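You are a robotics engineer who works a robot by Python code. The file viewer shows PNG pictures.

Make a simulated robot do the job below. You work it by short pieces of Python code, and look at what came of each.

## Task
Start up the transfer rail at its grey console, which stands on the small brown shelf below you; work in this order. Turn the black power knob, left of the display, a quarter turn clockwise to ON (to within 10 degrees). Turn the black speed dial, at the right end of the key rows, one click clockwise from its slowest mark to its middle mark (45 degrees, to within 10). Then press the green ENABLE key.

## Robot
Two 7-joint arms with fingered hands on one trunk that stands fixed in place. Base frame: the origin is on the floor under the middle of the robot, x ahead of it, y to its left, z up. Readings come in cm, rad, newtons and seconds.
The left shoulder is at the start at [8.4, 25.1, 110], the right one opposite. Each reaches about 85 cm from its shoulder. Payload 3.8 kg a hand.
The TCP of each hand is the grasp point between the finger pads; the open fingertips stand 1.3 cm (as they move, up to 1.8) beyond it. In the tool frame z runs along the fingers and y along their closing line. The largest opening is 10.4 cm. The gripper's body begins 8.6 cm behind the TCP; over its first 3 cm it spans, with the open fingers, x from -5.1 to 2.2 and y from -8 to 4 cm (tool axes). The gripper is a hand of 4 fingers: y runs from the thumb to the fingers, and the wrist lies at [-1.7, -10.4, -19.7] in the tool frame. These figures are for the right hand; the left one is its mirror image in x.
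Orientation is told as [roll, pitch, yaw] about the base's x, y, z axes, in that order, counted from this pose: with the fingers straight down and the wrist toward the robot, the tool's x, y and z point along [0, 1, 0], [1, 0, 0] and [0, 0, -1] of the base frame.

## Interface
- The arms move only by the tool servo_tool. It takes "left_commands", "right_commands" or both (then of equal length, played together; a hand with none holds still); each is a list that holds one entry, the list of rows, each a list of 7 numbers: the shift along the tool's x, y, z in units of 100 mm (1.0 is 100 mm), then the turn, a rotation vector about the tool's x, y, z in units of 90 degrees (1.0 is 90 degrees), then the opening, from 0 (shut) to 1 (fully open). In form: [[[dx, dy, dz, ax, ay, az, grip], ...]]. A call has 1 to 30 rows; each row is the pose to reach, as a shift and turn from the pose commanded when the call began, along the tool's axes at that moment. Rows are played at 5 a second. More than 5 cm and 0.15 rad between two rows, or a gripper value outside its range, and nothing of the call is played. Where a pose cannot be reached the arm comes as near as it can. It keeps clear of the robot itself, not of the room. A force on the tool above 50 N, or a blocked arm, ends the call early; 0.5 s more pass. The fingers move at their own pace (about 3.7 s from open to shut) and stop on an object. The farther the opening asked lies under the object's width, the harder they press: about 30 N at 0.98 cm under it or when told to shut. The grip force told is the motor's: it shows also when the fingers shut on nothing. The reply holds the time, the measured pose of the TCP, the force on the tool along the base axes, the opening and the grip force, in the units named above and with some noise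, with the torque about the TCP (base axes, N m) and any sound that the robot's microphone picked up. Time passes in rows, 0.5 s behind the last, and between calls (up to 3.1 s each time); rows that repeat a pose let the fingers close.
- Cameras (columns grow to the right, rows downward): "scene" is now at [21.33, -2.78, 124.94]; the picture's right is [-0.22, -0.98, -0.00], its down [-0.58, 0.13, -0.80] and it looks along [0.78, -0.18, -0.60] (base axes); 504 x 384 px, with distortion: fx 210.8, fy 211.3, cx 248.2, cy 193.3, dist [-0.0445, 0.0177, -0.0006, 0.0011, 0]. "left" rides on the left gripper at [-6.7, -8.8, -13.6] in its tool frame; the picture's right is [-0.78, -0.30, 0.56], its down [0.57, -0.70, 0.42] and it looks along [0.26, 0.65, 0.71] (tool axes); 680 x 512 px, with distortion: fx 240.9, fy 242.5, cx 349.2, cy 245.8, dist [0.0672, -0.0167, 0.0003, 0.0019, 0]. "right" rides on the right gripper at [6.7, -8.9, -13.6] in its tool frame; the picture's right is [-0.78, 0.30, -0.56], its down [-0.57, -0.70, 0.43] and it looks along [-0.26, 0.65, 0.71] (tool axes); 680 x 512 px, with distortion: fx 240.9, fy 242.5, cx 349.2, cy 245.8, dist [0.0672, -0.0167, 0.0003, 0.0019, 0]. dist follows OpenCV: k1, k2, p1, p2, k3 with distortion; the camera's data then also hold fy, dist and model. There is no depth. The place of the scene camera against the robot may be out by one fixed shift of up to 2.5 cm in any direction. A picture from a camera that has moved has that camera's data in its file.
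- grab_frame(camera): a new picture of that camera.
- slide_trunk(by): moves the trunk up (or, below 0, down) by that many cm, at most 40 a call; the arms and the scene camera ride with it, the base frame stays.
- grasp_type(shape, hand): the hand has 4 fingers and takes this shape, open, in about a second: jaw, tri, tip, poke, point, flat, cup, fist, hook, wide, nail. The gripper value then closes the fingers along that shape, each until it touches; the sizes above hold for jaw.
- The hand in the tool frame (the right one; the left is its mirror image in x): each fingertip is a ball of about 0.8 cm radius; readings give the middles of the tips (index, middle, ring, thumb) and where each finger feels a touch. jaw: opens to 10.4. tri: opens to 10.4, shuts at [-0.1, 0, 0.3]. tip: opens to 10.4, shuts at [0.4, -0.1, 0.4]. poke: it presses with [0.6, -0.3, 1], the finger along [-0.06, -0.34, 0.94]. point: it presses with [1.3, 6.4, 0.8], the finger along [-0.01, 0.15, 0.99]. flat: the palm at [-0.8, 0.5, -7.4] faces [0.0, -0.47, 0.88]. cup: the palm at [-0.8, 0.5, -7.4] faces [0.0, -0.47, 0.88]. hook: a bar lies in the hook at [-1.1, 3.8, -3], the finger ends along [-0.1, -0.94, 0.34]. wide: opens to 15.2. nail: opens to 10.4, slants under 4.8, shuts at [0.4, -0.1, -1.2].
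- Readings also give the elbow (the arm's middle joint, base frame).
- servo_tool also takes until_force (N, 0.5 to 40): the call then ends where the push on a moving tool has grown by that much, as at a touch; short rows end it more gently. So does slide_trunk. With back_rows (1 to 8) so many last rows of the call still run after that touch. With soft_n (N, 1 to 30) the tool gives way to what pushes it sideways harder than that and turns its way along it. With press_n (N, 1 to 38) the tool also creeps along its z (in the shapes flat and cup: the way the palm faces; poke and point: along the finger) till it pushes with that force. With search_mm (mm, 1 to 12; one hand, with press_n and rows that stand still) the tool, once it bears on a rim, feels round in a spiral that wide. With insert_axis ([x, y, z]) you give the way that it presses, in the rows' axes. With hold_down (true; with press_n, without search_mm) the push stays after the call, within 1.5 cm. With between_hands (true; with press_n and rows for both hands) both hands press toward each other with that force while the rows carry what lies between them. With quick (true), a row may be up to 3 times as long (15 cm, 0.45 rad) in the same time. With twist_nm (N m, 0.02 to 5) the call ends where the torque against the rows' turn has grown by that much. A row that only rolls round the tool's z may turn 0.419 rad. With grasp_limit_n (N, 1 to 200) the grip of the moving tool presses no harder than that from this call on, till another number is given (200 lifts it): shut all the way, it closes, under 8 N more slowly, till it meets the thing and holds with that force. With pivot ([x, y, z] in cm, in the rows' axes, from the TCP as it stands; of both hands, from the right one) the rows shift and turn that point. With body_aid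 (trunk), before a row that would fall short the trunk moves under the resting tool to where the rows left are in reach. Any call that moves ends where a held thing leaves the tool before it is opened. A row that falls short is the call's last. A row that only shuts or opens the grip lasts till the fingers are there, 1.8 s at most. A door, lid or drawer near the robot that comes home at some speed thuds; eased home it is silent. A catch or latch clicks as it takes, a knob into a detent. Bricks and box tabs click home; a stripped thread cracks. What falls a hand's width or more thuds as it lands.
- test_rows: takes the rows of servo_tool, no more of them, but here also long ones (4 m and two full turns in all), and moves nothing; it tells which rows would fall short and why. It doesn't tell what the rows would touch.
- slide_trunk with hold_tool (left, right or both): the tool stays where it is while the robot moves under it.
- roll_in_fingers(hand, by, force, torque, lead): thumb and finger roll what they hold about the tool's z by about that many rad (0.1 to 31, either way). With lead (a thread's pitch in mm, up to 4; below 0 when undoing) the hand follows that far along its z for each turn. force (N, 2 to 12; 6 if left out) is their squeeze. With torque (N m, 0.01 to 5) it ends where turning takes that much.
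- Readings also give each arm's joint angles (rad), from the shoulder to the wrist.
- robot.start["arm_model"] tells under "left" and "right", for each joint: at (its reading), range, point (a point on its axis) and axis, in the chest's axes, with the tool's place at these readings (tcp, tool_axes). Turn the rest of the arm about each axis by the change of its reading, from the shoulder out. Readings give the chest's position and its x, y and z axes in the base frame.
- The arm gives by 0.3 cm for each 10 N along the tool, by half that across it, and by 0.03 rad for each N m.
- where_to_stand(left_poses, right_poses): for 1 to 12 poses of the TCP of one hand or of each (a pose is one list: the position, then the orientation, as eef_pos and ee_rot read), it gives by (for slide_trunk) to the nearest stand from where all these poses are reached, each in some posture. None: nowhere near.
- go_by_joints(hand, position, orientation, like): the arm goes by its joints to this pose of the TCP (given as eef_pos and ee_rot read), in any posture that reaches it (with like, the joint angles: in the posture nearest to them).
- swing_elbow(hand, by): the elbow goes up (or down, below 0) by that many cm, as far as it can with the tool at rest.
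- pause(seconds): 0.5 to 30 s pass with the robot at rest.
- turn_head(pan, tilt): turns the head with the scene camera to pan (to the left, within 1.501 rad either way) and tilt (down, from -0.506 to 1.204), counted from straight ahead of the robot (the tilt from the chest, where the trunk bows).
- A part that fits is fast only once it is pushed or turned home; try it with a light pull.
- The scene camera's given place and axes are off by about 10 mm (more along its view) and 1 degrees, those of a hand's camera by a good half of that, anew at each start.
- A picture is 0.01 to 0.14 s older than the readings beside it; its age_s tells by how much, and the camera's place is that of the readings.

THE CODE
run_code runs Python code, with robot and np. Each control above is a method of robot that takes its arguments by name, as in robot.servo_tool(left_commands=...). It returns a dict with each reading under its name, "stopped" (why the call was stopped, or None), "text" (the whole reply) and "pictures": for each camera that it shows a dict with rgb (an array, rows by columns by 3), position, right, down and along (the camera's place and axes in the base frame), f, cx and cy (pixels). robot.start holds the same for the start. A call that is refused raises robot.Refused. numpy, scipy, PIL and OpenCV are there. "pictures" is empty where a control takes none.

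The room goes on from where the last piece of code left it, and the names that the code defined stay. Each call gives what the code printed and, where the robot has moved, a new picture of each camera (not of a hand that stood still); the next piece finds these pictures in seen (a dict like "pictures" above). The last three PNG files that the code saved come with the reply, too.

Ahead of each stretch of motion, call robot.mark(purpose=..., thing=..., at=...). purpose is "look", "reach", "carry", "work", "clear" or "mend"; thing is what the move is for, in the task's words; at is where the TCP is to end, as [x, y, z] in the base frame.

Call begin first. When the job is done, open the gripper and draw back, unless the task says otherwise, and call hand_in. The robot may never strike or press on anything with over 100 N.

Request:
begin()

```text
The code runs in /workdir/runs/start0.
t: 0.0
left_eef_pos: [54.98, 4.62, 112.59]
left_ee_rot: [0.005, 0.001, 0.001]
left_wrist_force: [-1.0, 0.7, 0.5]
left_ft_torque: [0.0, -0.01, 0.03]
left_width: 10.36
left_grip_force: 0.0
left_shape: jaw
left_fingertips: [[-1.21, 5.93, 0.25], [1.1, 6.07, 0.44], [3.48, 5.95, -0.02], [-0.03, -5.96, 0.09]]
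left_joint angles: [1.848, 0.241, -0.97, 1.67, 1.037, -2.018, 1.143]
left_elbow: [39.72, 30.52, 114.86]
right_eef_pos: [37.58, -33.59, 121.62]
right_ee_rot: [0.0, 0.002, 0.001]
right_wrist_force: [-0.3, -1.0, -0.7]
right_ft_torque: [-0.03, -0.01, -0.06]
right_width: 10.38
right_grip_force: 0.1
right_shape: jaw
right_fingertips: [[1.18, 5.84, 0.28], [-1.14, 5.99, 0.48], [-3.48, 5.94, 0.0], [0.0, -6.01, 0.13]]
right_joint angles: [2.342, 1.182, -1.038, 2.028, 1.784, -2.014, 0.89]
right_elbow: [19.43, -53.87, 119.22]
trunk travel left (down, up): [-25.3, 50.3]
chest position: [6.9, -0.05, 110.22]
chest axes: [[0.9848, 0.0, -0.1736], [0.0002, 1.0, 0.0011], [0.1736, -0.0011, 0.9848]]
head pan, tilt: [-0.223, 0.639]
at 0 s; pictures: scene, right, left
```

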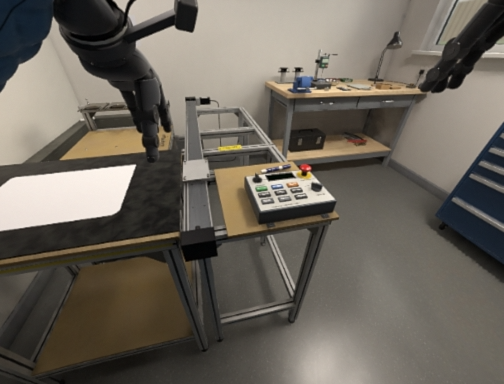

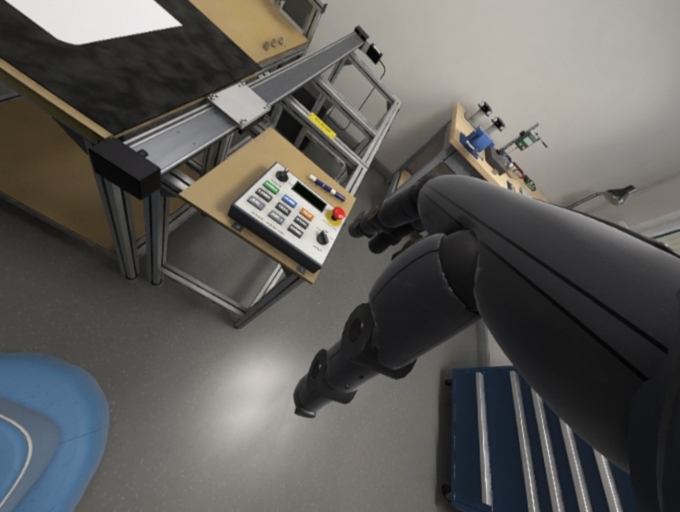

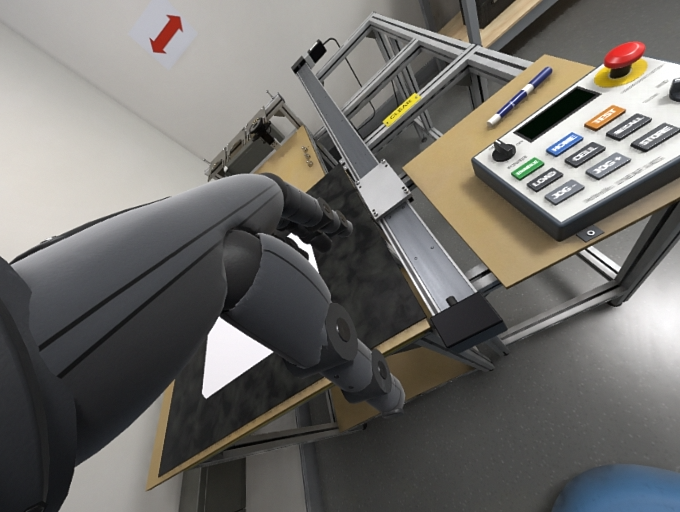

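```python
import numpy as np, cv2, json
from PIL import Image
S=robot.start
print(S.keys())
for k,p in S['pictures'].items():
    print(k,{a:(b if a!='rgb' else b.shape) for a,b in p.items()})
print(S['arm_model'])
def crop(p,x0,y0,x1,y1,s,name,grid=True):
    im=p['rgb'][y0:y1,x0:x1]
    im=cv2.resize(np.ascontiguousarray(im),None,fx=s,fy=s,interpolation=cv2.INTER_CUBIC)
    if grid:
        st=10
        for x in range((x0//st+1)*st,x1,st):
            X=int((x-x0+0.5)*s); cv2.line(im,(X,0),(X,8),(255,255,0),1); cv2.putText(im,str(x),(X-12,20),0,0.35,(255,255,0),1)
        for y in range((y0//st+1)*st,y1,st):
            Y=int((y-y0+0.5)*s); cv2.line(im,(0,Y),(8,Y),(255,255,0),1); cv2.putText(im,str(y),(10,Y+4),0,0.35,(255,255,0),1)
    Image.fromarray(im).save(name)
P0=S['pictures']
crop(P0['scene'],230,150,350,240,9,'a.png')
crop(P0['right'],220,150,360,285,7,'b.png')
crop(P0['left'],460,30,680,250,5,'c.png')
```

```text
dict_keys(['stopped', 'text', 't', 'left_eef_pos', 'left_ee_rot', 'left_wrist_force', 'left_ft_torque', 'left_width', 'left_grip_force', 'left_shape', 'left_fingertips', 'left_joint angles', 'left_elbow', 'right_eef_pos', 'right_ee_rot', 'right_wrist_force', 'right_ft_torque', 'right_width', 'right_grip_force', 'right_shape', 'right_fingertips', 'right_joint angles', 'right_elbow', 'trunk travel left (down, up)', 'chest position', 'chest axes', 'head pan, tilt', 'pictures', 'arm_model'])
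scene {'position': array([ 21.33,  -2.78, 124.94]), 'right': array([-2.212e-01, -9.752e-01, -2.000e-04]), 'down': array([-0.5845,  0.1327, -0.8004]), 'along': array([ 0.7806, -0.1769, -0.5994]), 'f': 210.8, 'cx': 248.2, 'cy': 193.3, 'fy': 211.3, 'dist': array([-0.0445,  0.0177, -0.0006,  0.0011,  0.    ]), 'model': 'radial', 'age_s': 0.025, 'rgb': (384, 504, 3)}
right {'position': array([ 28.7 , -26.86, 135.42]), 'right': array([ 0.2978, -0.7755,  0.5566]), 'down': array([-0.701 , -0.5735, -0.4239]), 'along': array([ 0.648 , -0.2639, -0.7145]), 'f': 240.9, 'cx': 349.2, 'cy': 245.8, 'fy': 242.5, 'dist': array([ 0.0672, -0.0167,  0.0003,  0.0019,  0.    ]), 'model': 'radial', 'age_s': 0.043, 'rgb': (512, 680, 3)}
left {'position': array([ 46.05,  -2.05, 126.09]), 'right': array([-0.2968, -0.7758, -0.5568]), 'down': array([-0.7016,  0.5727, -0.424 ]), 'along': array([ 0.6477,  0.2648, -0.7143]), 'f': 240.9, 'cx': 349.2, 'cy': 245.8, 'fy': 242.5, 'dist': array([ 0.0672, -0.0167,  0.0003,  0.0019,  0.    ]), 'model': 'radial', 'age_s': 0.045, 'rgb': (512, 680, 3)}
{'left': {'at': [1.84778, 0.2412, -0.9697, 1.6708, 1.03585, -2.01708, 1.14267], 'range': [[-1.15192, 2.96706], [-0.40143, 2.56563], [-2.56563, 2.56563], [0.03491, 2.51327], [-2.86234, 2.86234], [-2.00713, 2.00713], [-3.00197, 3.00197]], 'point': [[1.58, 18.28, 0.02], [1.58, 25.18, 0.01], [10.61, 27.49, 2.61], [31.76, 30.52, 10.45], [33.94, 23.17, 16.84], [32.7, 6.58, 28.35], [36.73, 6.58, 24.61]], 'axis': [[-0.0002, -1.0, 0.001], [-0.2771, 0.001, 0.9608], [-0.9331, -0.2389, -0.2688], [0.3582, -0.5501, -0.7544], [0.0609, 0.8201, -0.569], [-0.6189, -0.4162, -0.6661], [-0.7327, 0.0004, 0.6806]], 'slides': [False, False, False, False, False, False, False], 'tcp': [46.44, 4.89, 10.84], 'tool_axes': [[-0.0005, 1.0, -0.0011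], [0.9845, 0.0007, 0.1756], [0.1756, -0.001, -0.9845]]}, 'right': {'at': [2.34293, 1.18176, -1.0383, 2.02842, 1.78425, -2.01446, 0.89012], 'range': [[-1.15192, 2.96706], [-0.40143, 2.56563], [-2.56563, 2.56563], [0.03491, 2.51327], [-2.86234, 2.86234], [-2.00713, 2.00713], [-3.00197, 3.00197]], 'point': [[1.57, -18.05, 0.06], [1.57, -24.95, 0.06], [4.19, -33.9, 2.64], [10.93, -53.8, 11.38], [12.61, -49.14, 20.03], [14.07, -34.92, 34.36], [18.1, -34.92, 30.62]], 'axis': [[-0.0002, -1.0, 0.001], [0.7004, -0.0009, -0.7138], [0.2706, -0.925, 0.2666], [-0.9387, -0.1921, 0.2861], [0.0719, 0.7027, 0.7078], [0.5283, -0.6288, 0.5706], [0.7332, -0.001, -0.68]], 'slides': [False, False, False, False, False, False, False], 'tcp': [27.81, -33.26, 16.85], 'tool_axes': [[0.0002, 1.0, -0.0013], [0.9843, 0.0, 0.1763], [0.1763, -0.0013, -0.9843]]}}
at 0 s; pictures: a.png, b.png, c.png
```

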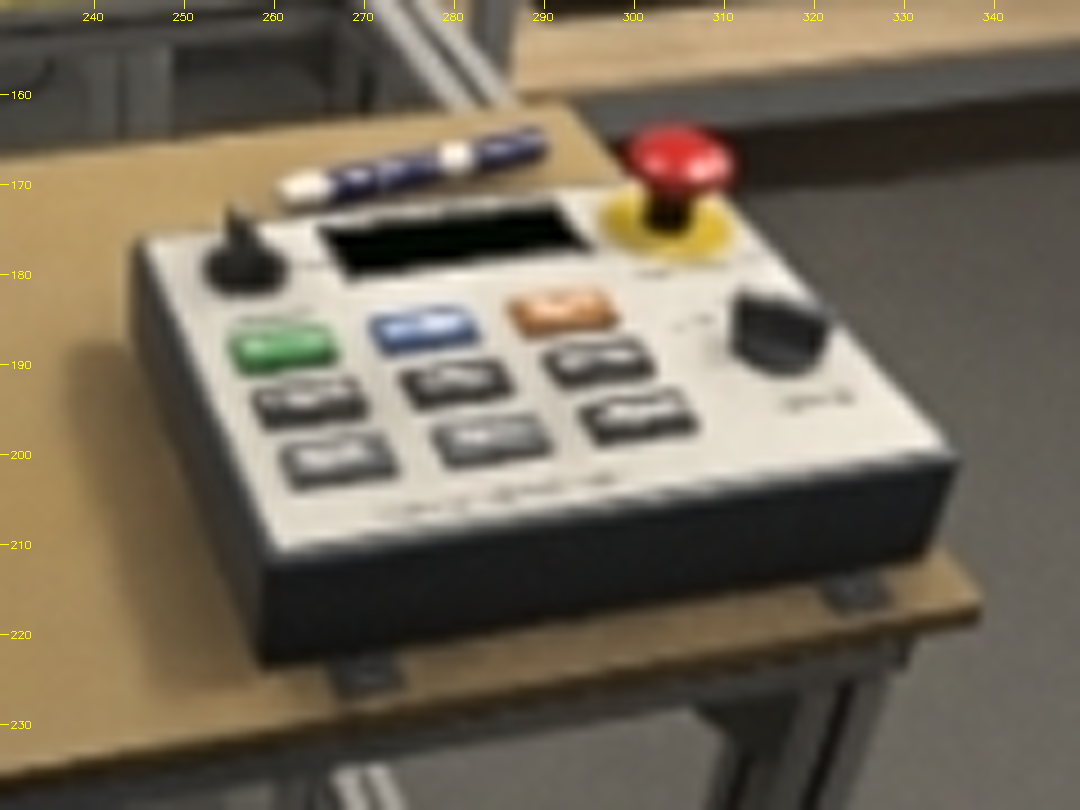

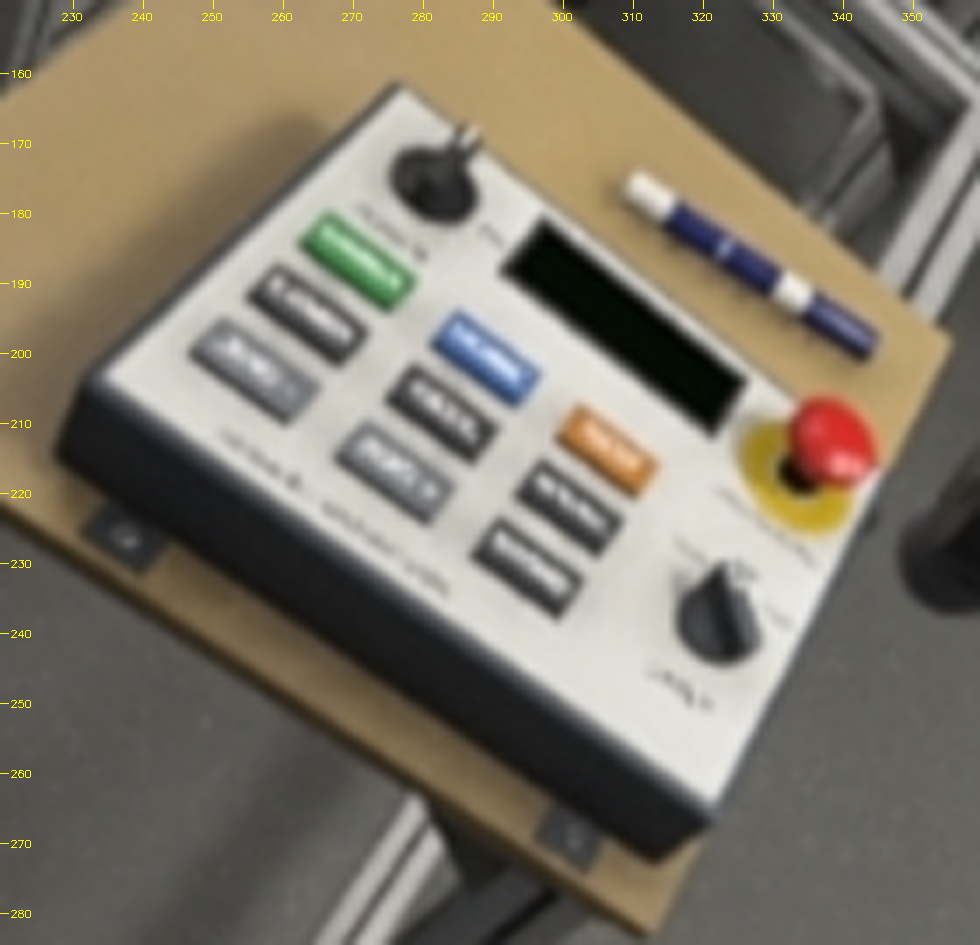

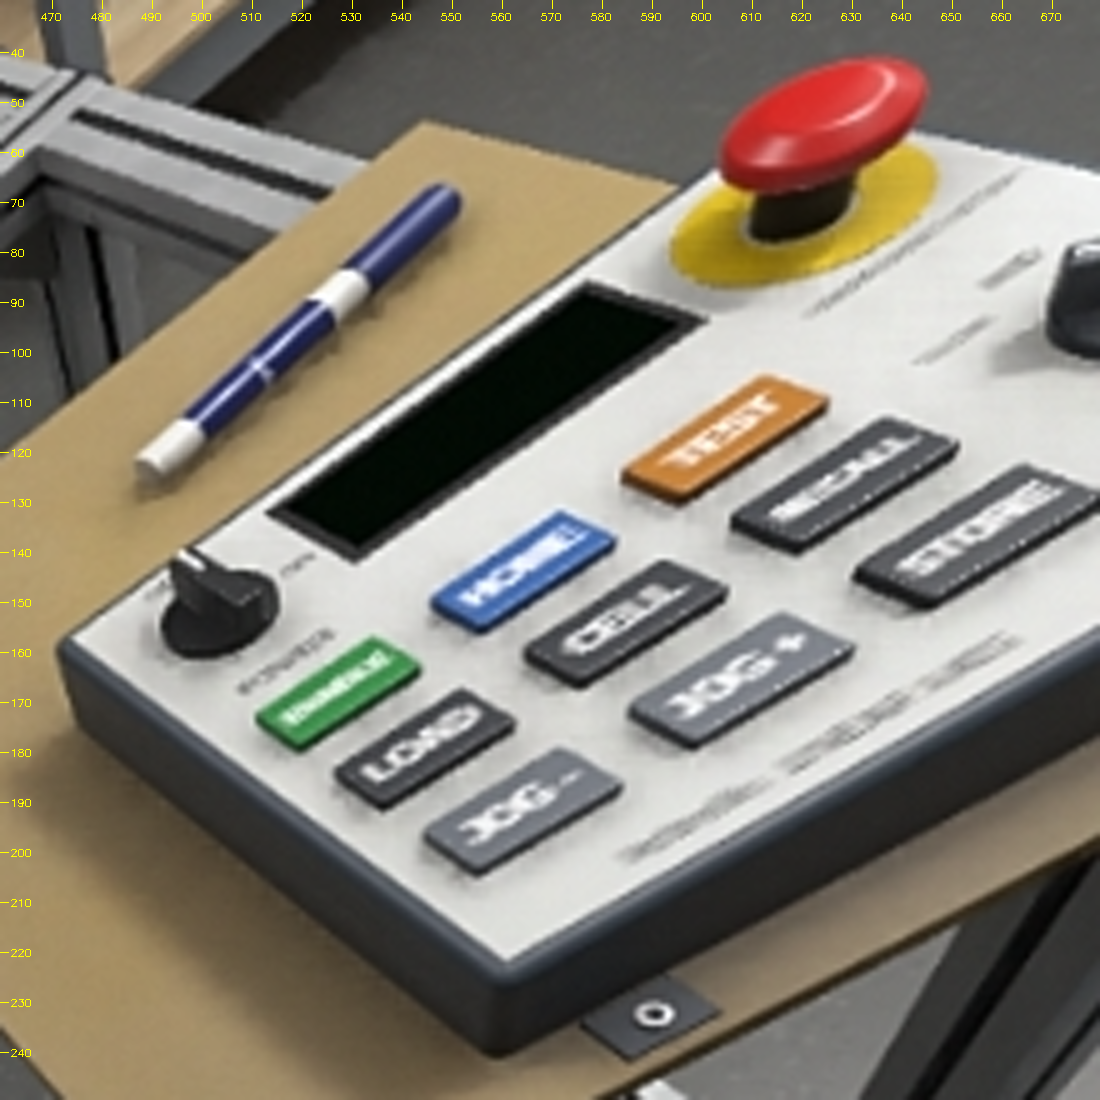

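```python
from scipy.spatial.transform import Rotation as Rot
from scipy.optimize import least_squares
np.set_printoptions(precision=3,suppress=True,linewidth=150)
def KD(p): return np.array([[p['f'],0,p['cx']],[0,p['fy'],p['cy']],[0,0,1.]]),np.array(p['dist'],float)
def CR(p):
    M=np.stack([p['right'],p['down'],p['along']],1); u,_,v=np.linalg.svd(M); return u@v
def ray(p,uv):
    K,D=KD(p); n=cv2.undistortPointsIter(np.array(uv,float).reshape(1,1,2),K,D,None,None,(3,100,1e-9)).ravel()
    d=CR(p)@np.array([n[0],n[1],1]); return np.array(p['position'],float),d/np.linalg.norm(d)
def proj(p,X):
    K,D=KD(p); X=np.atleast_2d(np.array(X,float)); Xc=(X-p['position'])@CR(p)
    return cv2.projectPoints(Xc,np.zeros(3),np.zeros(3),K,D)[0].reshape(-1,2)
def tri(rays):
    A=np.zeros((3,3));b=np.zeros(3)
    for o,d in rays:
        M=np.eye(3)-np.outer(d,d);A+=M;b+=M@o
    X=np.linalg.solve(A,b)
    return X,[round(float(np.linalg.norm(np.cross(X-o,d))),2) for o,d in rays]
def un(d,x0,y0,s): return {k:(x0+v[0]/s-.5,y0+v[1]/s-.5) for k,v in d.items()}
O={}
O['scene']=un(dict(FL=(272,548),BL=(143,240),FR=(950,450),green=(283,343),blue=(424,325),orange=(562,306),load=(310,395),cell=(457,377),recall=(598,357),jm=(339,453),jp=(492,433),store=(640,411),dBL=(318,225),dBR=(556,201),dFR=(594,252),dFL=(346,281),red=(680,150)),230,150,9)
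O['right']=un(dict(FL=(102,380),BL=(402,88),FR=(712,803),green=(358,259),blue=(487,357),orange=(608,449),load=(308,313),cell=(443,412),recall=(570,505),jm=(255,369),jp=(396,469),store=(528,565),dBL=(542,217),dBR=(748,380),dFR=(714,438),dFL=(499,270),red=(837,437)),220,150,7)
O['left']=un(dict(FL=(505,960),BL=(72,637),green=(338,689),blue=(524,568),orange=(726,435),load=(425,744),cell=(627,619),recall=(845,480),jm=(523,807),jp=(742,677),store=(978,531),dBL=(265,513),dBR=(591,281),dFR=(711,320),dFL=(356,563),red=(826,108)),460,30,5)
X0={}
for k in O['right']:
    X,e=tri([ray(P0[c],O[c][k]) for c in O if k in O[c]])
    X0[k]=X
    s=''
    if k in O['left']: s=tri([ray(P0[c],O[c][k]) for c in ('left','right')])
    print(k,X,e,s)
```

```text
FL [ 61.747 -16.08   87.783] [0.99, 0.24, 0.77] (array([ 61.28 , -16.528,  88.581]), [0.09, 0.09])
BL [ 80.336 -16.215  87.466] [1.14, 0.35, 0.96] (array([ 79.021, -16.63 ,  89.046]), [0.05, 0.05])
FR [ 64.447 -40.369  84.39 ] [0.47, 0.47] 
green [ 71.475 -19.155  88.233] [1.08, 0.27, 0.87] (array([ 70.676, -19.537,  89.367]), [0.01, 0.01])
blue [ 71.474 -24.364  88.18 ] [1.25, 0.38, 0.93] (array([ 70.701, -24.746,  89.236]), [0.02, 0.02])
orange [ 71.453 -29.555  88.186] [1.36, 0.46, 0.96] (array([ 70.721, -29.935,  89.135]), [0.02, 0.02])
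load [ 68.175 -19.135  88.345] [1.05, 0.26, 0.82] (array([ 67.533, -19.538,  89.29 ]), [0.04, 0.04])
cell [ 68.183 -24.336  88.263] [1.2, 0.37, 0.88] (array([ 67.531, -24.728,  89.199]), [0.0, 0.0])
recall [ 68.234 -29.52   88.22 ] [1.35, 0.46, 0.93] (array([ 67.585, -29.921,  89.101]), [0.01, 0.01])
jm [ 64.927 -19.107  88.419] [1.02, 0.28, 0.77] (array([ 64.392, -19.516,  89.25 ]), [0.03, 0.03])
jp [ 64.942 -24.286  88.352] [1.15, 0.36, 0.83] (array([ 64.388, -24.677,  89.196]), [0.01, 0.01])
store [ 65.002 -29.494  88.289] [1.25, 0.43, 0.87] (array([ 64.451, -29.884,  89.065]), [0.03, 0.03])
dBL [ 79.661 -22.865  87.494] [1.12, 0.31, 0.89] (array([ 78.657, -23.174,  88.679]), [0.02, 0.02])
dBR [ 79.412 -32.718  87.574] [1.49, 0.49, 1.08] (array([ 78.37 , -32.976,  88.837]), [0.05, 0.05])
dFR [ 75.517 -32.679  87.631] [1.51, 0.56, 1.06] (array([ 74.592, -32.989,  88.82 ]), [0.12, 0.12])
dFL [ 75.735 -22.83   87.533] [1.2, 0.42, 0.91] (array([ 74.796, -23.171,  88.753]), [0.12, 0.12])
red [ 76.79  -36.26   90.713] [1.54, 0.56, 1.04] (array([ 75.947, -36.609,  91.657]), [0.02, 0.02])
at 0 s; pictures: none, as the robot has not moved
```

```python
def avg(cam,n=6):
    L=[robot.grab_frame(camera=cam)['pictures'][cam] for _ in range(n)]
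    p=dict(L[-1]); p['rgb']=np.mean([l['rgb'].astype(float) for l in L],0).round().astype(np.uint8)
    for k in ('position','right','down','along'): p[k]=np.mean([l[k] for l in L],0)
    return p
A0={c:avg(c) for c in ('left','right','scene')}
def rect(p,z,xr,yr,s,name=None):
    xs=np.arange(xr[1],xr[0],-1/s); ys=np.arange(yr[1],yr[0],-1/s)
    Y,X=np.meshgrid(ys,xs); Pw=np.stack([X,Y,np.full_like(X,z)],-1).reshape(-1,3)
    uv=proj(p,Pw).reshape(X.shape+(2,)).astype(np.float32)
    im=cv2.remap(p['rgb'],uv[...,0],uv[...,1],cv2.INTER_CUBIC)
    for x in range(int(np.ceil(xr[0])),int(xr[1])+1):
        r=int((xr[1]-x)*s); cv2.line(im,(0,r),(8,r),(255,0,0),1); cv2.putText(im,str(x),(10,r+4),0,0.35,(255,0,0),1)
    for y in range(int(np.ceil(yr[0])),int(yr[1])+1):
        c=int((yr[1]-y)*s); cv2.line(im,(c,0),(c,8),(255,0,0),1); cv2.putText(im,str(y),(c-14,20),0,0.35,(255,0,0),1)
    if name: Image.fromarray(im).save(name)
    return im
rect(A0['left'],88.8,(59,82),(-43,-14),38,'a.png')
rect(A0['right'],88.8,(59,82),(-43,-14),38,'b.png')
def cr(p,x0,y0,w,s): return cv2.resize(np.ascontiguousarray(p['rgb'][y0:y0+w,x0:x0+w]),None,fx=s,fy=s,interpolation=cv2.INTER_CUBIC)
g=lambda im:(255*(im/255.)**0.6).astype(np.uint8)
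top=np.hstack([cr(A0['left'],484,130,40,10),cr(A0['right'],262,155,40,10),cr(A0['scene'],237,158,40,10)])
bot=np.hstack([cr(A0['left'],640,70,40,10),cr(A0['right'],302,217,40,10),cr(A0['scene'],296,166,40,10)])
Image.fromarray(g(np.vstack([top,bot]))).save('c.png')
for c in A0: print(A0[c]['position'],A0[c]['along'])
```

```text
[ 46.05  -2.05 126.09] [ 0.648  0.265 -0.714]
[ 28.7  -26.86 135.42] [ 0.648 -0.264 -0.715]
[ 21.33  -2.78 124.94] [ 0.781 -0.177 -0.599]
at 0 s; pictures: a.png, b.png, c.png
```

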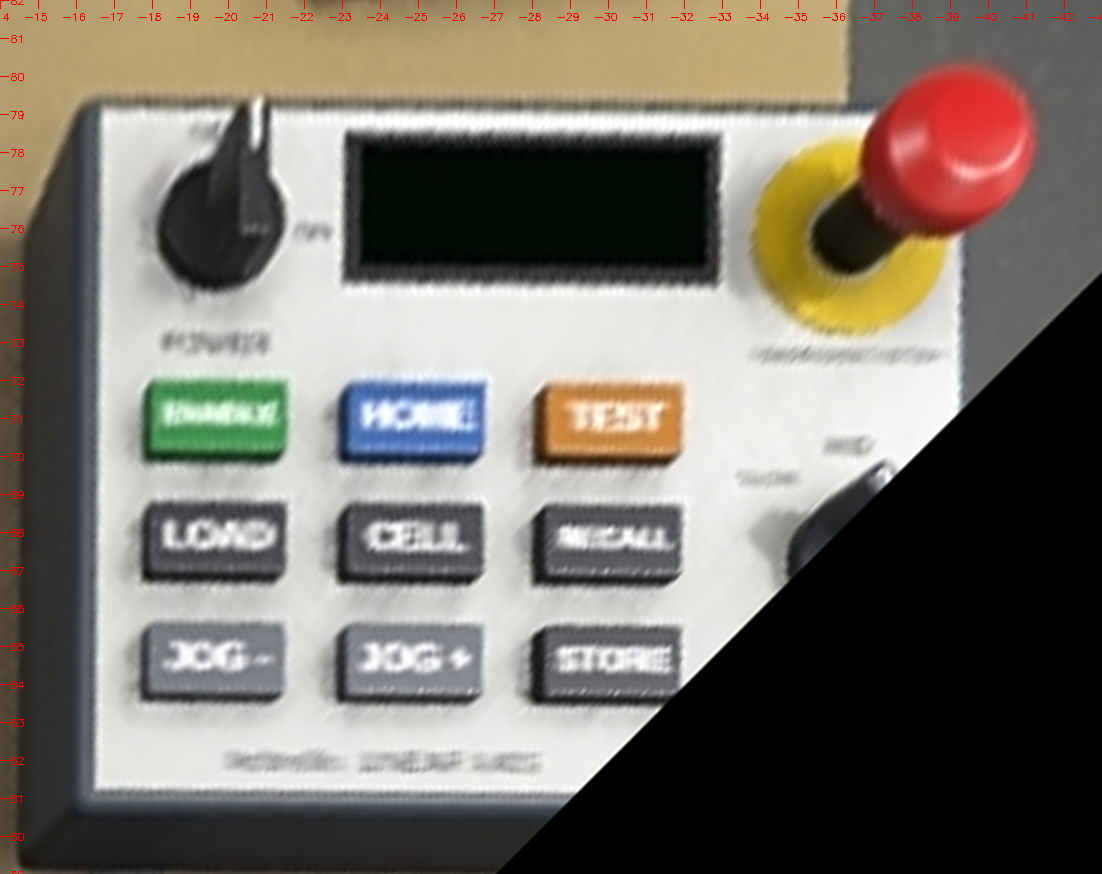

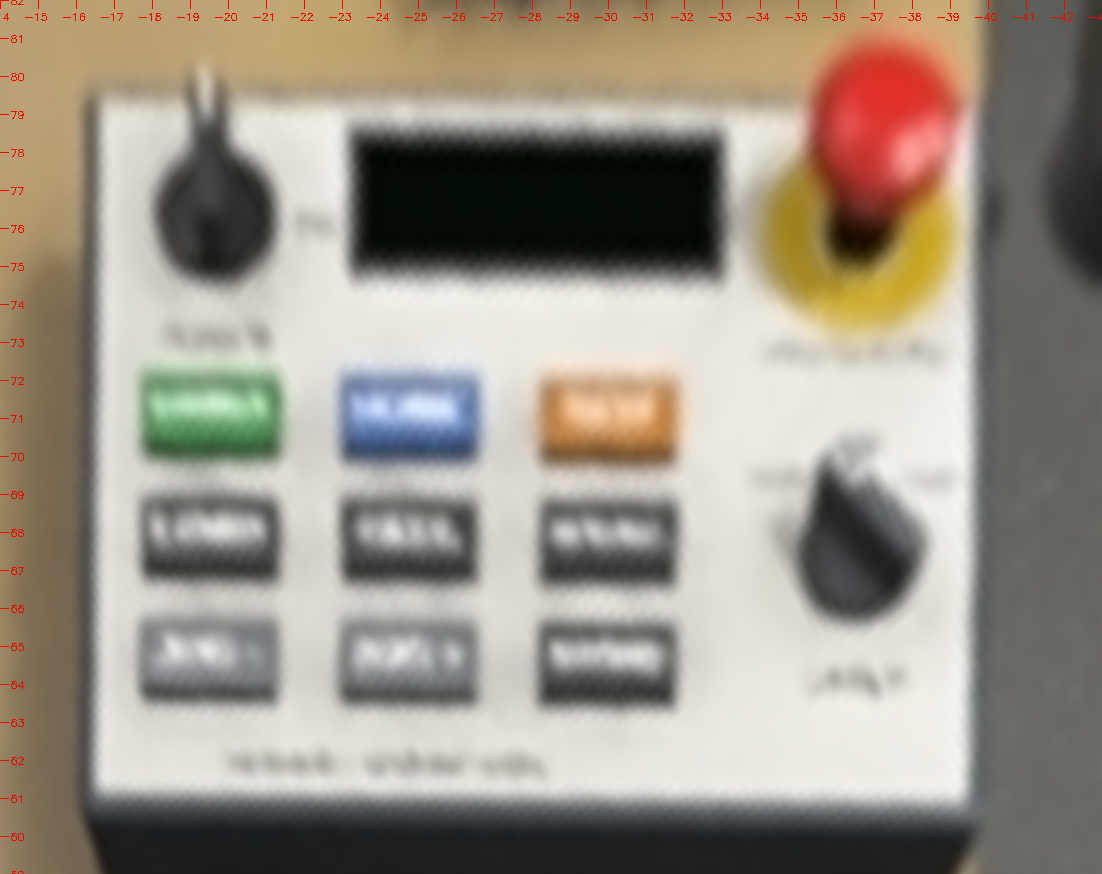

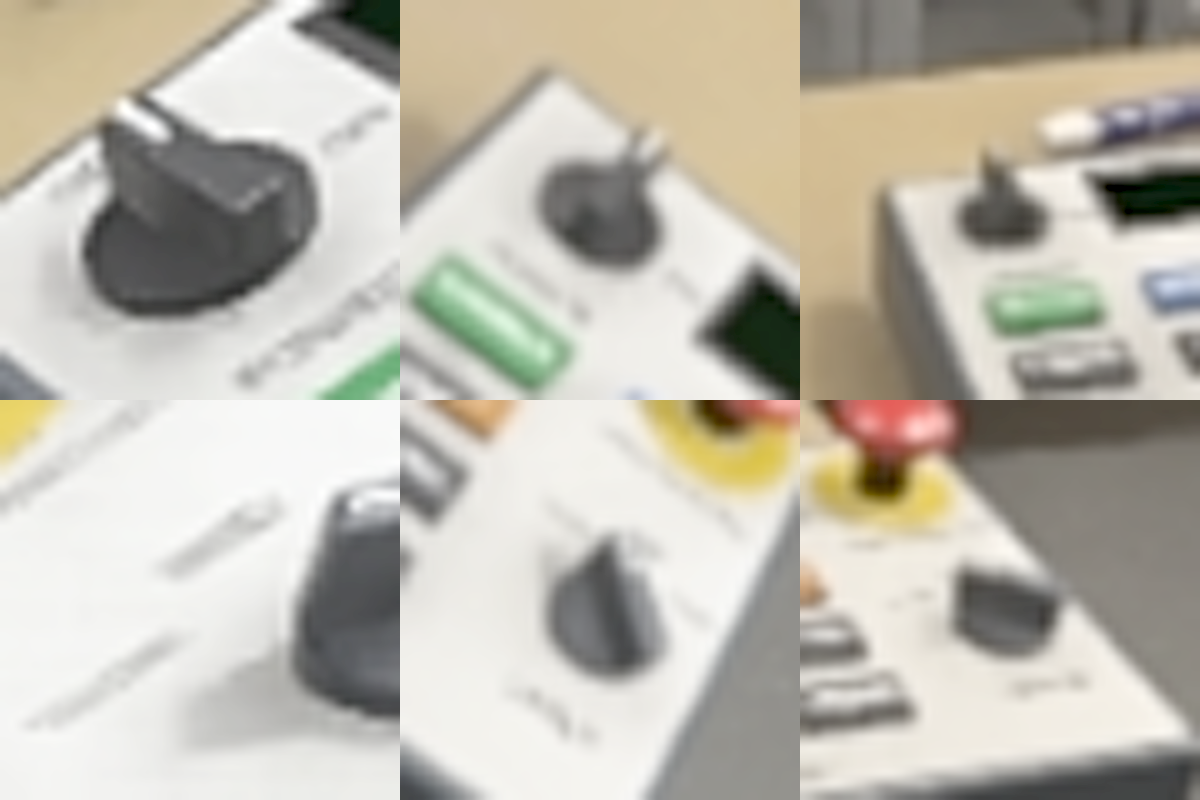

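```python
PK=np.array([75.9,-19.6,90.7]); SD=np.array([67.1,-36.45,90.7]); EN=np.array([70.7,-19.55,89.3])
d2=np.deg2rad
def ws(poses,hand='right'):
    try:
        r=robot.where_to_stand(**{hand+'_poses':poses}); return r['text']
    except robot.Refused as e: return 'REF '+str(e)
for nm,P,ys in (('pk',PK,(90,45,0)),('pk',PK,(90,)),('pk',PK,(0,)),('sd',SD,(135,90)),('sd',SD,(-45,-90)),('en',EN,(0,))):
    for h in ('right','left'):
        print(nm,h,ys,ws([list(P)+[0,0,float(d2(y))] for y in ys],h))
```

```text
pk right (90, 45, 0) by: None
pk left (90, 45, 0) by: None
pk right (90,) by: None
pk left (90,) by: None
pk right (0,) by: -20.0
pk left (0,) by: None
sd right (135, 90) by: None
sd left (135, 90) by: None
sd right (-45, -90) by: -20.0
sd left (-45, -90) by: None
en right (0,) by: -10.0
en left (0,) by: None
at 0 s; pictures: scene
```

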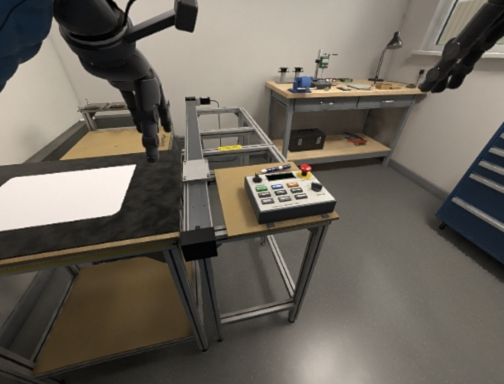

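```python
AM=S['arm_model']
B0=np.array([[0,1,0],[1,0,0],[0,0,-1.]]).T
def Rof(rpy): return Rot.from_euler('xyz',rpy).as_matrix()@B0
def rpyof(R): return Rot.from_matrix(R@B0.T).as_euler('xyz')
def fk(q,h='right',full=False):
    m=AM[h]; R=np.eye(3); t=np.zeros(3); pts=[]
    for i in range(7):
        a=np.array(m['axis'][i]);a/=np.linalg.norm(a); p=np.array(m['point'][i])
        pts.append(R@p+t)
        Ri=Rot.from_rotvec(a*(q[i]-m['at'][i])).as_matrix(); ti=p-Ri@p
        t=R@ti+t; R=R@Ri
    out=(R@np.array(m['tcp'])+t, R@np.array(m['tool_axes']).T)
    return out+(np.array(pts),) if full else out
Cp=np.array(S['chest position']); Cr=np.array(S['chest axes']).T
p,R,pts=fk(S['right_joint angles'],full=True); print(Cr@p+Cp,Cr@R, pts@Cr.T+Cp)
print(np.linalg.norm(np.diff(pts,axis=0),axis=1))
for e in (0.035,0.2,0.4,0.6):
    q=list(S['right_joint angles']);q[3]=e
    _,_,pp=fk(q,full=True); print(e,np.linalg.norm(pp[5]-pp[1]))
def Rz(a): return Rot.from_euler('z',a,degrees=True).as_matrix()
def Rt(yaw,ly=0,lx=0):
    # lean ly about the tool's y (closing line), lx about the tool's x
    return Rz(yaw)@B0@Rot.from_euler('y',ly,degrees=True).as_matrix()@Rot.from_euler('x',lx,degrees=True).as_matrix()
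def pose(P,R): return [float(v) for v in P]+[float(v) for v in rpyof(R)]
for yaw in (90,45,0,-45,-90,-135,-180):
    print(yaw,[(ly,ws([pose(PK,Rt(yaw,ly))])[4:]) for ly in (-45,-30,-20,-10,0,10,20,30,45)])
```

```text
[ 37.225 -33.335 121.94 ] [[ 0.     1.     0.002]
 [ 1.    -0.     0.001]
 [ 0.001  0.002 -1.   ]] [[  8.453 -18.1   109.987]
 [  8.452 -25.    109.979]
 [ 11.478 -33.954 112.051]
 [ 19.631 -53.866 119.456]
 [ 22.796 -49.222 127.689]
 [ 26.739 -35.027 141.569]
 [ 30.057 -35.02  137.185]]
[ 6.9    9.676 22.756  9.968 20.241  5.498]
0.035 62.09152222340377
0.2 62.27976592246777
0.4 61.940950814350046
0.6 60.98423778175228
90 [(-45, '-20.0'), (-30, '-20.0'), (-20, '-20.0'), (-10, 'None'), (0, 'None'), (10, 'None'), (20, 'None'), (30, 'None'), (45, 'None')]
45 [(-45, '-10.0'), (-30, '-20.0'), (-20, '-20.0'), (-10, '-20.0'), (0, '-20.0'), (10, '-20.0'), (20, 'None'), (30, 'None'), (45, 'None')]
0 [(-45, '-20.0'), (-30, '-20.0'), (-20, '-20.0'), (-10, '-20.0'), (0, '-20.0'), (10, '-20.0'), (20, '-20.0'), (30, '-20.0'), (45, '-20.0')]
-45 [(-45, 'None'), (-30, 'None'), (-20, 'None'), (-10, '-20.0'), (0, '-20.0'), (10, '-20.0'), (20, '-20.0'), (30, '-10.0'), (45, '0.0')]
-90 [(-45, 'None'), (-30, 'None'), (-20, 'None'), (-10, 'None'), (0, 'None'), (10, 'None'), (20, '-20.0'), (30, '-20.0'), (45, '-20.0')]
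-135 [(-45, 'None'), (-30, 'None'), (-20, 'None'), (-10, 'None'), (0, 'None'), (10, 'None'), (20, 'None'), (30, 'None'), (45, 'None')]
-180 [(-45, 'None'), (-30, 'None'), (-20, 'None'), (-10, 'None'), (0, 'None'), (10, 'None'), (20, 'None'), (30, 'None'), (45, 'None')]
at 0 s; pictures: scene
```

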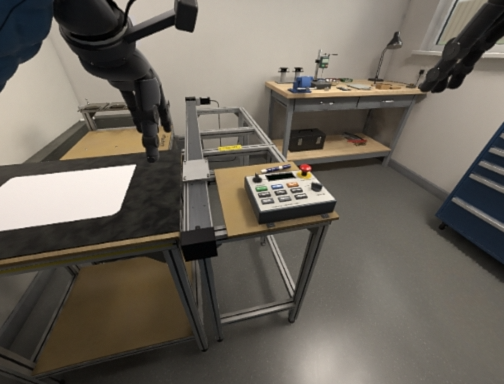

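```python
crop(A0['right'],60,60,290,220,5,'a.png')
crop(A0['left'],330,150,530,380,5,'b.png')
# reach envelope of wrist point for the right hand
def reach(y,z,yaw=0,lx=0):
    res=[]
    for x in np.arange(66,90,1.0):
        res.append((x,ws([pose([x,y,z],Rt(yaw,0,lx))])[4:]))
    out=[];last=None
    for x,v in res:
        if v!=last: out.append((float(x),v)); last=v
    return out
print(reach(-19.6,90.7)); print(reach(-19.6,90.7,90)); print(reach(-19.6,100,0)); print(reach(-19.6,80,0))
```

```text
[(66.0, '0.0'), (70.0, '-10.0'), (72.0, '-20.0'), (83.0, 'None')]
[(66.0, '-20.0'), (71.0, 'None')]
[(66.0, '0.0'), (69.0, '-10.0'), (79.0, 'None')]
[(66.0, '0.0'), (68.0, '-10.0'), (73.0, '-20.0'), (86.0, 'None')]
at 0 s; pictures: scene, a.png, b.png
```

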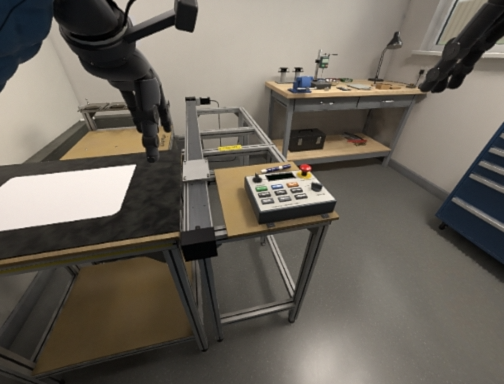

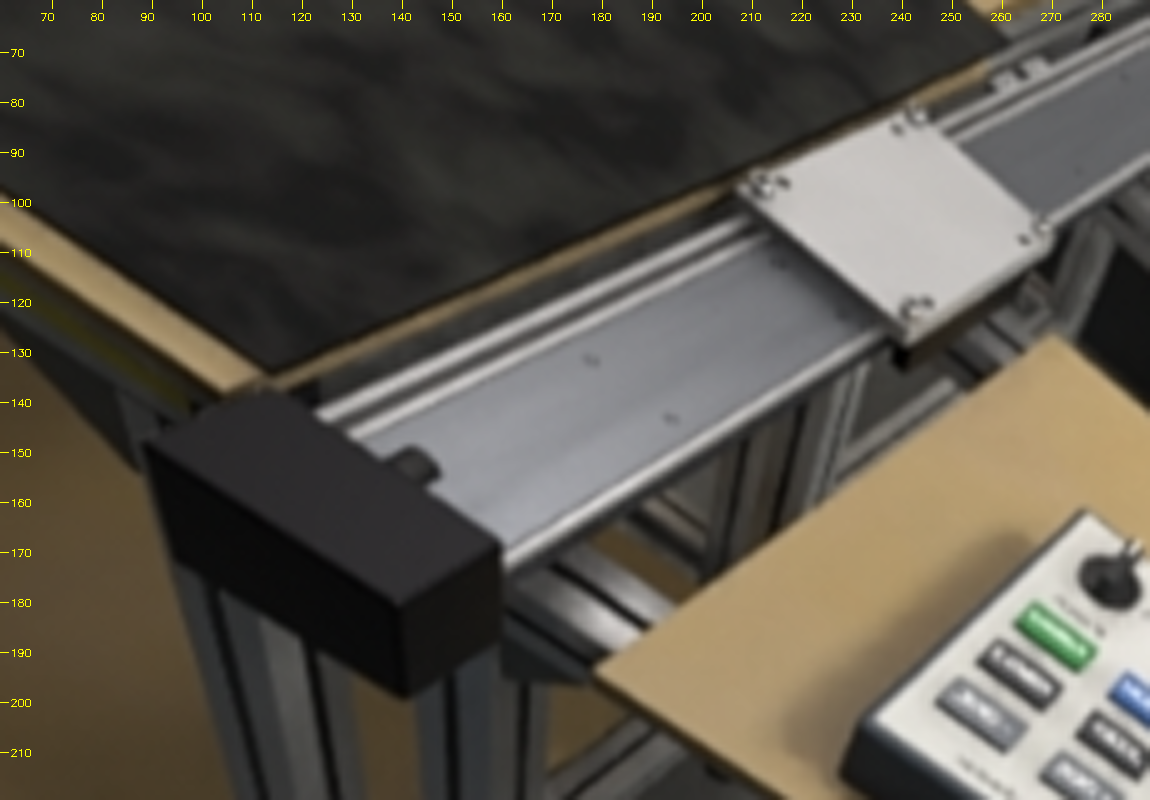

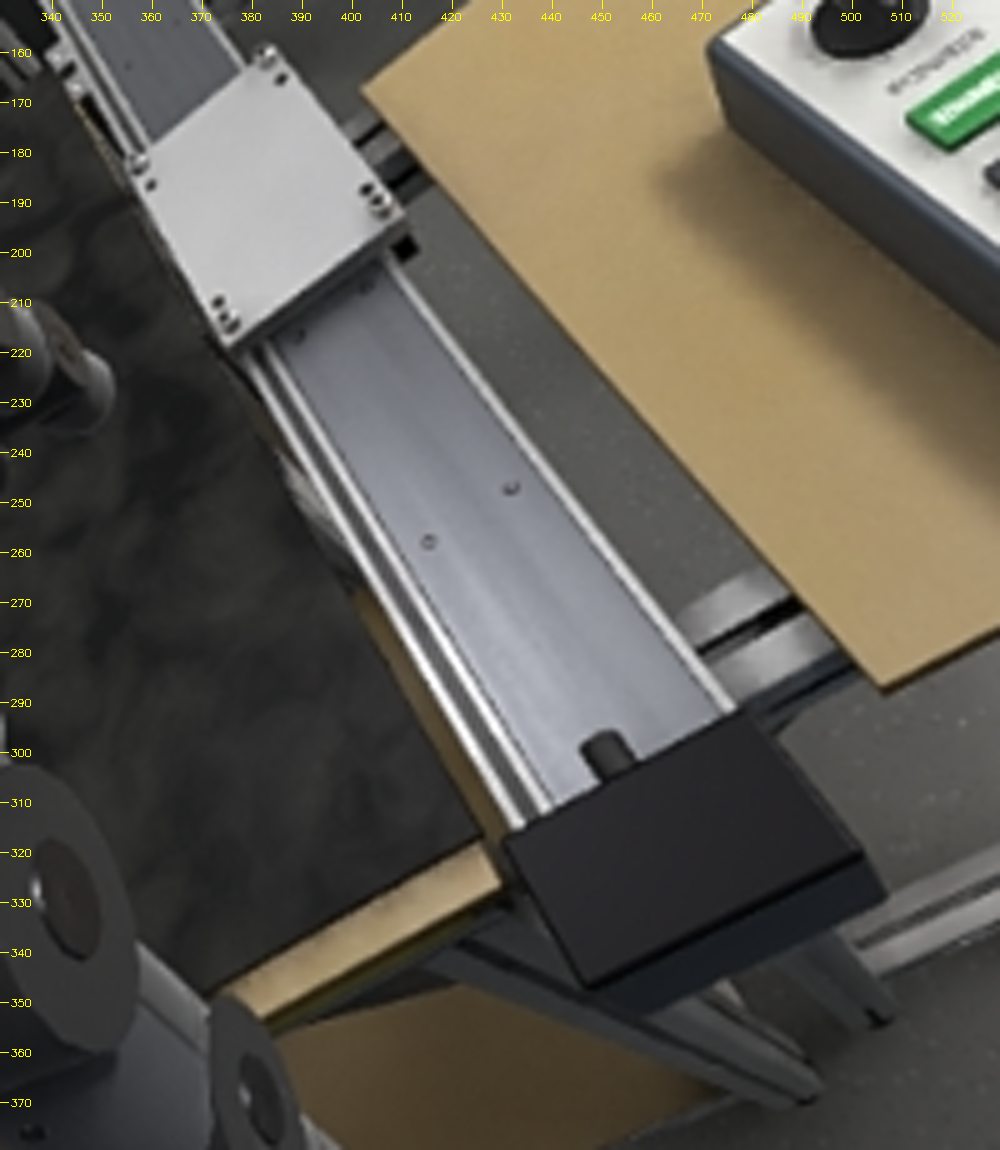

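```python
a=un(dict(bFL=(143,443),bFR=(402,600),bBR=(503,543),shFL=(594,672),shBL=(1055,334),mat=(272,376),car=(905,342)),60,60,5)
b=un(dict(bFL=(588,987),bFR=(864,852),bBR=(740,708),shFL=(886,690),shBL=(361,90),mat=(484,838),car=(404,213)),330,150,5)
for k in a: print(k,tri([ray(A0['right'],a[k]),ray(A0['left'],b[k])]))
print(reach(-19.6,95,0)); print(reach(-19.6,85,0));print(reach(-19.6,70,0));print(reach(-19.6,60,0))
```

```text
bFL (array([54.15 ,  4.467, 88.626]), [0.16, 0.16])
bFR (array([54.159, -3.415, 88.742]), [0.0, 0.0])
bBR (array([58.786, -3.237, 88.143]), [0.06, 0.06])
shFL (array([58.684, -6.925, 83.941]), [0.03, 0.03])
shBL (array([95.069, -7.25 , 83.945]), [0.18, 0.18])
mat (array([58.986,  4.875, 88.556]), [0.06, 0.06])
car (array([82.321, -4.808, 87.815]), [0.22, 0.22])
[(66.0, '0.0'), (69.0, '-10.0'), (76.0, '-20.0'), (81.0, 'None')]
[(66.0, '0.0'), (69.0, '-10.0'), (73.0, '-20.0'), (85.0, 'None')]
[(66.0, '-10.0'), (72.0, '-20.0'), (87.0, 'None')]
[(66.0, '-10.0'), (69.0, '-20.0'), (86.0, 'None')]
at 0 s; pictures: scene
```

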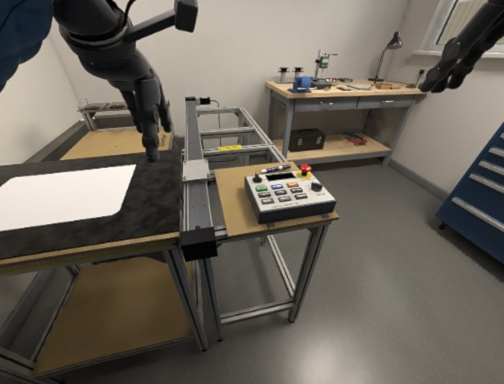

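```python
from scipy.spatial.transform import Slerp
last=S
def cur(r=None,h='right'):
    r=r or last; return np.array(r[h+'_eef_pos'],float),Rof(r[h+'_ee_rot'])
def rows_from(P0_,R0_,poses):
    rows=[]
    for P,R,gp in poses:
        rows.append([float(v) for v in R0_.T@(np.array(P)-P0_)/10]+[float(v) for v in Rot.from_matrix(R0_.T@R).as_rotvec()/(np.pi/2)]+[float(gp)])
    return rows
def ease(n):
    t=np.arange(1,n+1)/n; return 0.5*t+0.5*(t*t*(3-2*t))
def line(Pa,Ra,Pb,Rb,ga,gb,n,via=None):
    sl=Slerp([0,1],Rot.from_matrix([Ra,Rb])); out=[]
    for s in ease(n):
        s=min(s,1.0)
        P=(1-s)*Pa+s*Pb if via is None else (1-s)**2*Pa+2*s*(1-s)*np.array(via)+s*s*Pb
        out.append((P,sl(s).as_matrix(),ga+(gb-ga)*s))
    return out
def show(r,keys=('t','stopped','right_eef_pos','right_ee_rot','right_wrist_force','right_ft_torque','right_width','right_grip_force','right_fingertips','right_joint angles','right_elbow')):
    print(r['text'])
Pc,Rc=cur()
Pa=np.array([67.0,-20.0,120.5]); Ra=Rt(90,-24)
rows=rows_from(Pc,Rc,line(Pc,Rc,Pa,Ra,1,0.3,16))
print(robot.test_rows(right_commands=[rows])['text'])
for ly in (-14,-16,-18,-20,-22): print(ly,ws([pose(PK+[-0.2,0,0],Rt(y,ly)) for y in (90,60,30,0,-10)]))
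```

```text
every row is in reach
right fingertips at the last pose, as now bent (base frame): [[65.9, -13.9, 120.0], [68.1, -13.8, 120.8], [70.1, -13.9, 122.2], [66.9, -25.8, 120.7]]
-14 by: None
-16 by: -20.0
-18 by: -20.0
-20 by: -20.0
-22 by: -20.0
at 0 s; pictures: scene
```

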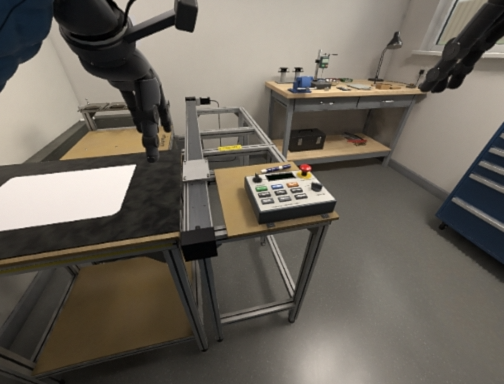

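```python
Pa=np.array([67.0,-20.0,120.5]); Ra=Rt(90,-21)
robot.mark(purpose="reach",thing="black power knob",at=[75.9,-19.6,90.7])
last=robot.grasp_type(shape='tri',hand='right'); print(last['right_fingertips'])
Pc,Rc=cur()
rows=rows_from(Pc,Rc,line(Pc,Rc,Pa,Ra,1,0.3,16))
print(robot.test_rows(right_commands=[rows])['text'])
last=robot.servo_tool(right_commands=[rows]); show(last)
A1={c:avg(c) for c in ('right','scene')}; r1=last
```

```text
[[1.18, 5.84, 0.28], [-1.14, 5.99, 0.48], [-3.01, -0.66, -5.08], [0.0, -6.01, 0.13]]
every row is in reach
right fingertips at the last pose, as now bent (base frame): [[65.8, -14.0, 120.0], [68.0, -13.9, 120.8], [67.8, -20.5, 126.6], [66.9, -25.9, 120.7]]
t: 5.4
left_eef_pos: [54.95, 4.75, 112.57]
left_ee_rot: [0.005, 0.003, 0.001]
left_wrist_force: [-0.2, 0.2, 0.3]
left_ft_torque: [0.01, -0.01, 0.03]
left_width: 10.36
left_grip_force: 0.0
left_shape: jaw
left_fingertips: [[-1.21, 5.93, 0.25], [1.1, 6.07, 0.44], [3.48, 5.95, -0.02], [-0.03, -5.96, 0.09]]
left_joint angles: [1.848, 0.241, -0.969, 1.672, 1.037, -2.019, 1.143]
left_elbow: [39.72, 30.52, 114.86]
right_eef_pos: [66.78, -19.91, 120.79]
right_ee_rot: [-0.367, -0.003, 1.57]
right_wrist_force: [-0.1, 0.7, 0.2]
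right_ft_torque: [-0.03, -0.05, -0.01]
right_width: 2.87
right_grip_force: 0.0
right_shape: tri
right_fingertips: [[0.93, 2.28, 0.38], [-1.09, 2.33, 0.41], [-2.96, -0.72, -5.37], [0.02, -2.45, 0.36]]
right_joint angles: [2.108, 0.363, -1.052, 0.654, 1.775, -1.679, -1.211]
right_elbow: [36.92, -33.97, 122.4]
right joints allow a turn about the tool's z of: [3.316, 0.0]
trunk travel left (down, up): [-25.3, 50.3]
chest position: [6.93, -0.02, 110.24]
chest axes: [[0.9847, 0.0001, -0.1745], [0.0, 1.0, 0.0005], [0.1745, -0.0005, 0.9847]]
head pan, tilt: [-0.223, 0.639]
at 5 s; pictures: scene, right
```

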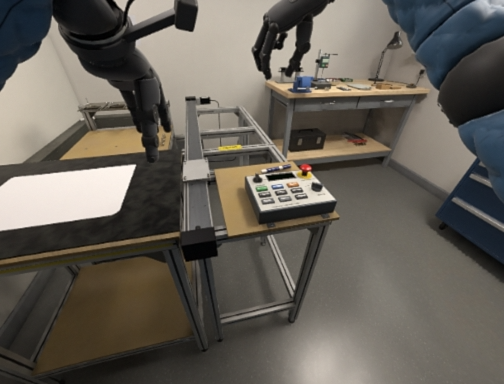

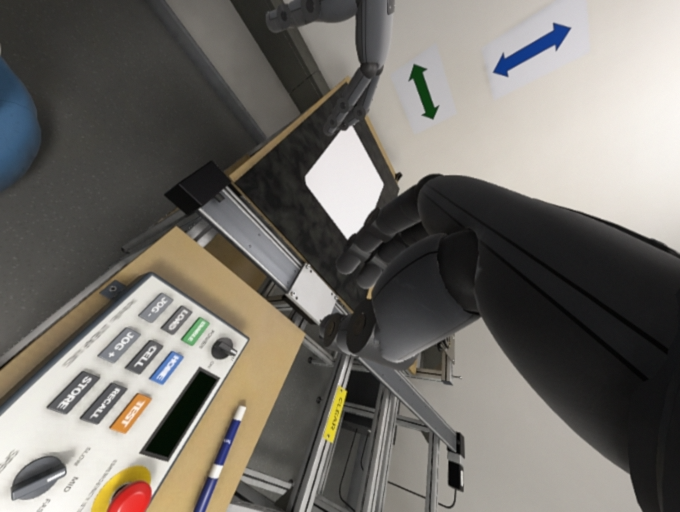

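```python
rect(A1['right'],88.8,(59,82),(-43,-14),38,'a.png')
def chest(dx,z,pitch): return np.array([6.9+dx,0,z]),Rot.from_euler('y',pitch,degrees=True).as_matrix()
def ik(P,R,q0,C,h='right'):
    cp,cr_=C; lo,hi=np.array(AM[h]['range']).T
    def f(q):
        p,Rr=fk(q,h); 
        return np.r_[(cr_@p+cp-P),30*Rot.from_matrix((cr_@Rr)@R.T).as_rotvec(),0.3*(q-q0)]
    s=least_squares(f,np.clip(q0,lo+1e-4,hi-1e-4),bounds=(lo,hi)); return s.x,np.linalg.norm(s.fun[:6])
for pe in (25,40):
    q=np.array(last['right_joint angles']); ql=np.array(last['left_joint angles']); Pc,Rc=cur(); Pl,Rl=cur(h='left')
    for s in np.linspace(0,1,6):
        C=chest(7*s,110.2-20*s,10+(pe-10)*s)
        q,e=ik(Pc-[0,0,20*s],Rc,q,C); ql,el=ik(Pl,Rl,ql,C,'left')
        print(pe,round(s,1),q,round(e,2),ql,round(el,2))
```

```text
25 0.0 [ 2.108  0.351 -1.053  0.619  1.774 -1.681 -1.233] 0.0 [ 1.849  0.236 -0.981  1.65   1.032 -2.007  1.132] 0.0
25 0.2 [ 2.133  0.414 -1.033  0.768  1.782 -1.677 -1.15 ] 0.0 [ 2.035  0.239 -1.014  1.598  1.15  -2.007  1.15 ] 0.0
25 0.4 [ 2.163  0.463 -1.013  0.886  1.788 -1.677 -1.082] 0.0 [ 2.215  0.234 -1.043  1.525  1.252 -2.007  1.146] 0.0
25 0.6 [ 2.198  0.504 -0.993  0.986  1.794 -1.679 -1.023] 0.0 [ 2.393  0.22  -1.074  1.43   1.341 -2.007  1.12 ] 0.0
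25 0.8 [ 2.234  0.539 -0.971  1.075  1.8   -1.682 -0.969] 0.0 [ 2.57   0.196 -1.111  1.312  1.418 -2.007  1.073] 0.0
25 1.0 [ 2.271  0.57  -0.95   1.155  1.806 -1.687 -0.919] 0.0 [ 2.747  0.159 -1.159  1.162  1.487 -2.007  1.002] 0.0
40 0.0 [ 2.108  0.351 -1.053  0.619  1.774 -1.681 -1.233] 0.0 [ 1.849  0.236 -0.981  1.65   1.032 -2.007  1.132] 0.0
40 0.2 [ 2.185  0.41  -1.025  0.762  1.775 -1.682 -1.152] 0.0 [ 2.089  0.238 -1.013  1.595  1.151 -2.007  1.149] 0.0
40 0.4 [ 2.267  0.454 -0.996  0.875  1.773 -1.687 -1.085] 0.0 [ 2.323  0.232 -1.043  1.518  1.252 -2.007  1.141] 0.0
40 0.6 [ 2.351  0.49  -0.966  0.97   1.771 -1.695 -1.026] 0.0 [ 2.554  0.216 -1.074  1.418  1.339 -2.007  1.112] 0.0
40 0.8 [ 2.436  0.52  -0.934  1.054  1.769 -1.705 -0.973] 0.0 [ 2.784  0.19  -1.111  1.293  1.414 -2.007  1.061] 0.0
40 1.0 [ 2.522  0.545 -0.902  1.129  1.768 -1.717 -0.924] 0.0 [ 2.967  0.164 -1.109  1.182  1.439 -2.007  0.998] 1.11
at 5 s; pictures: a.png
```

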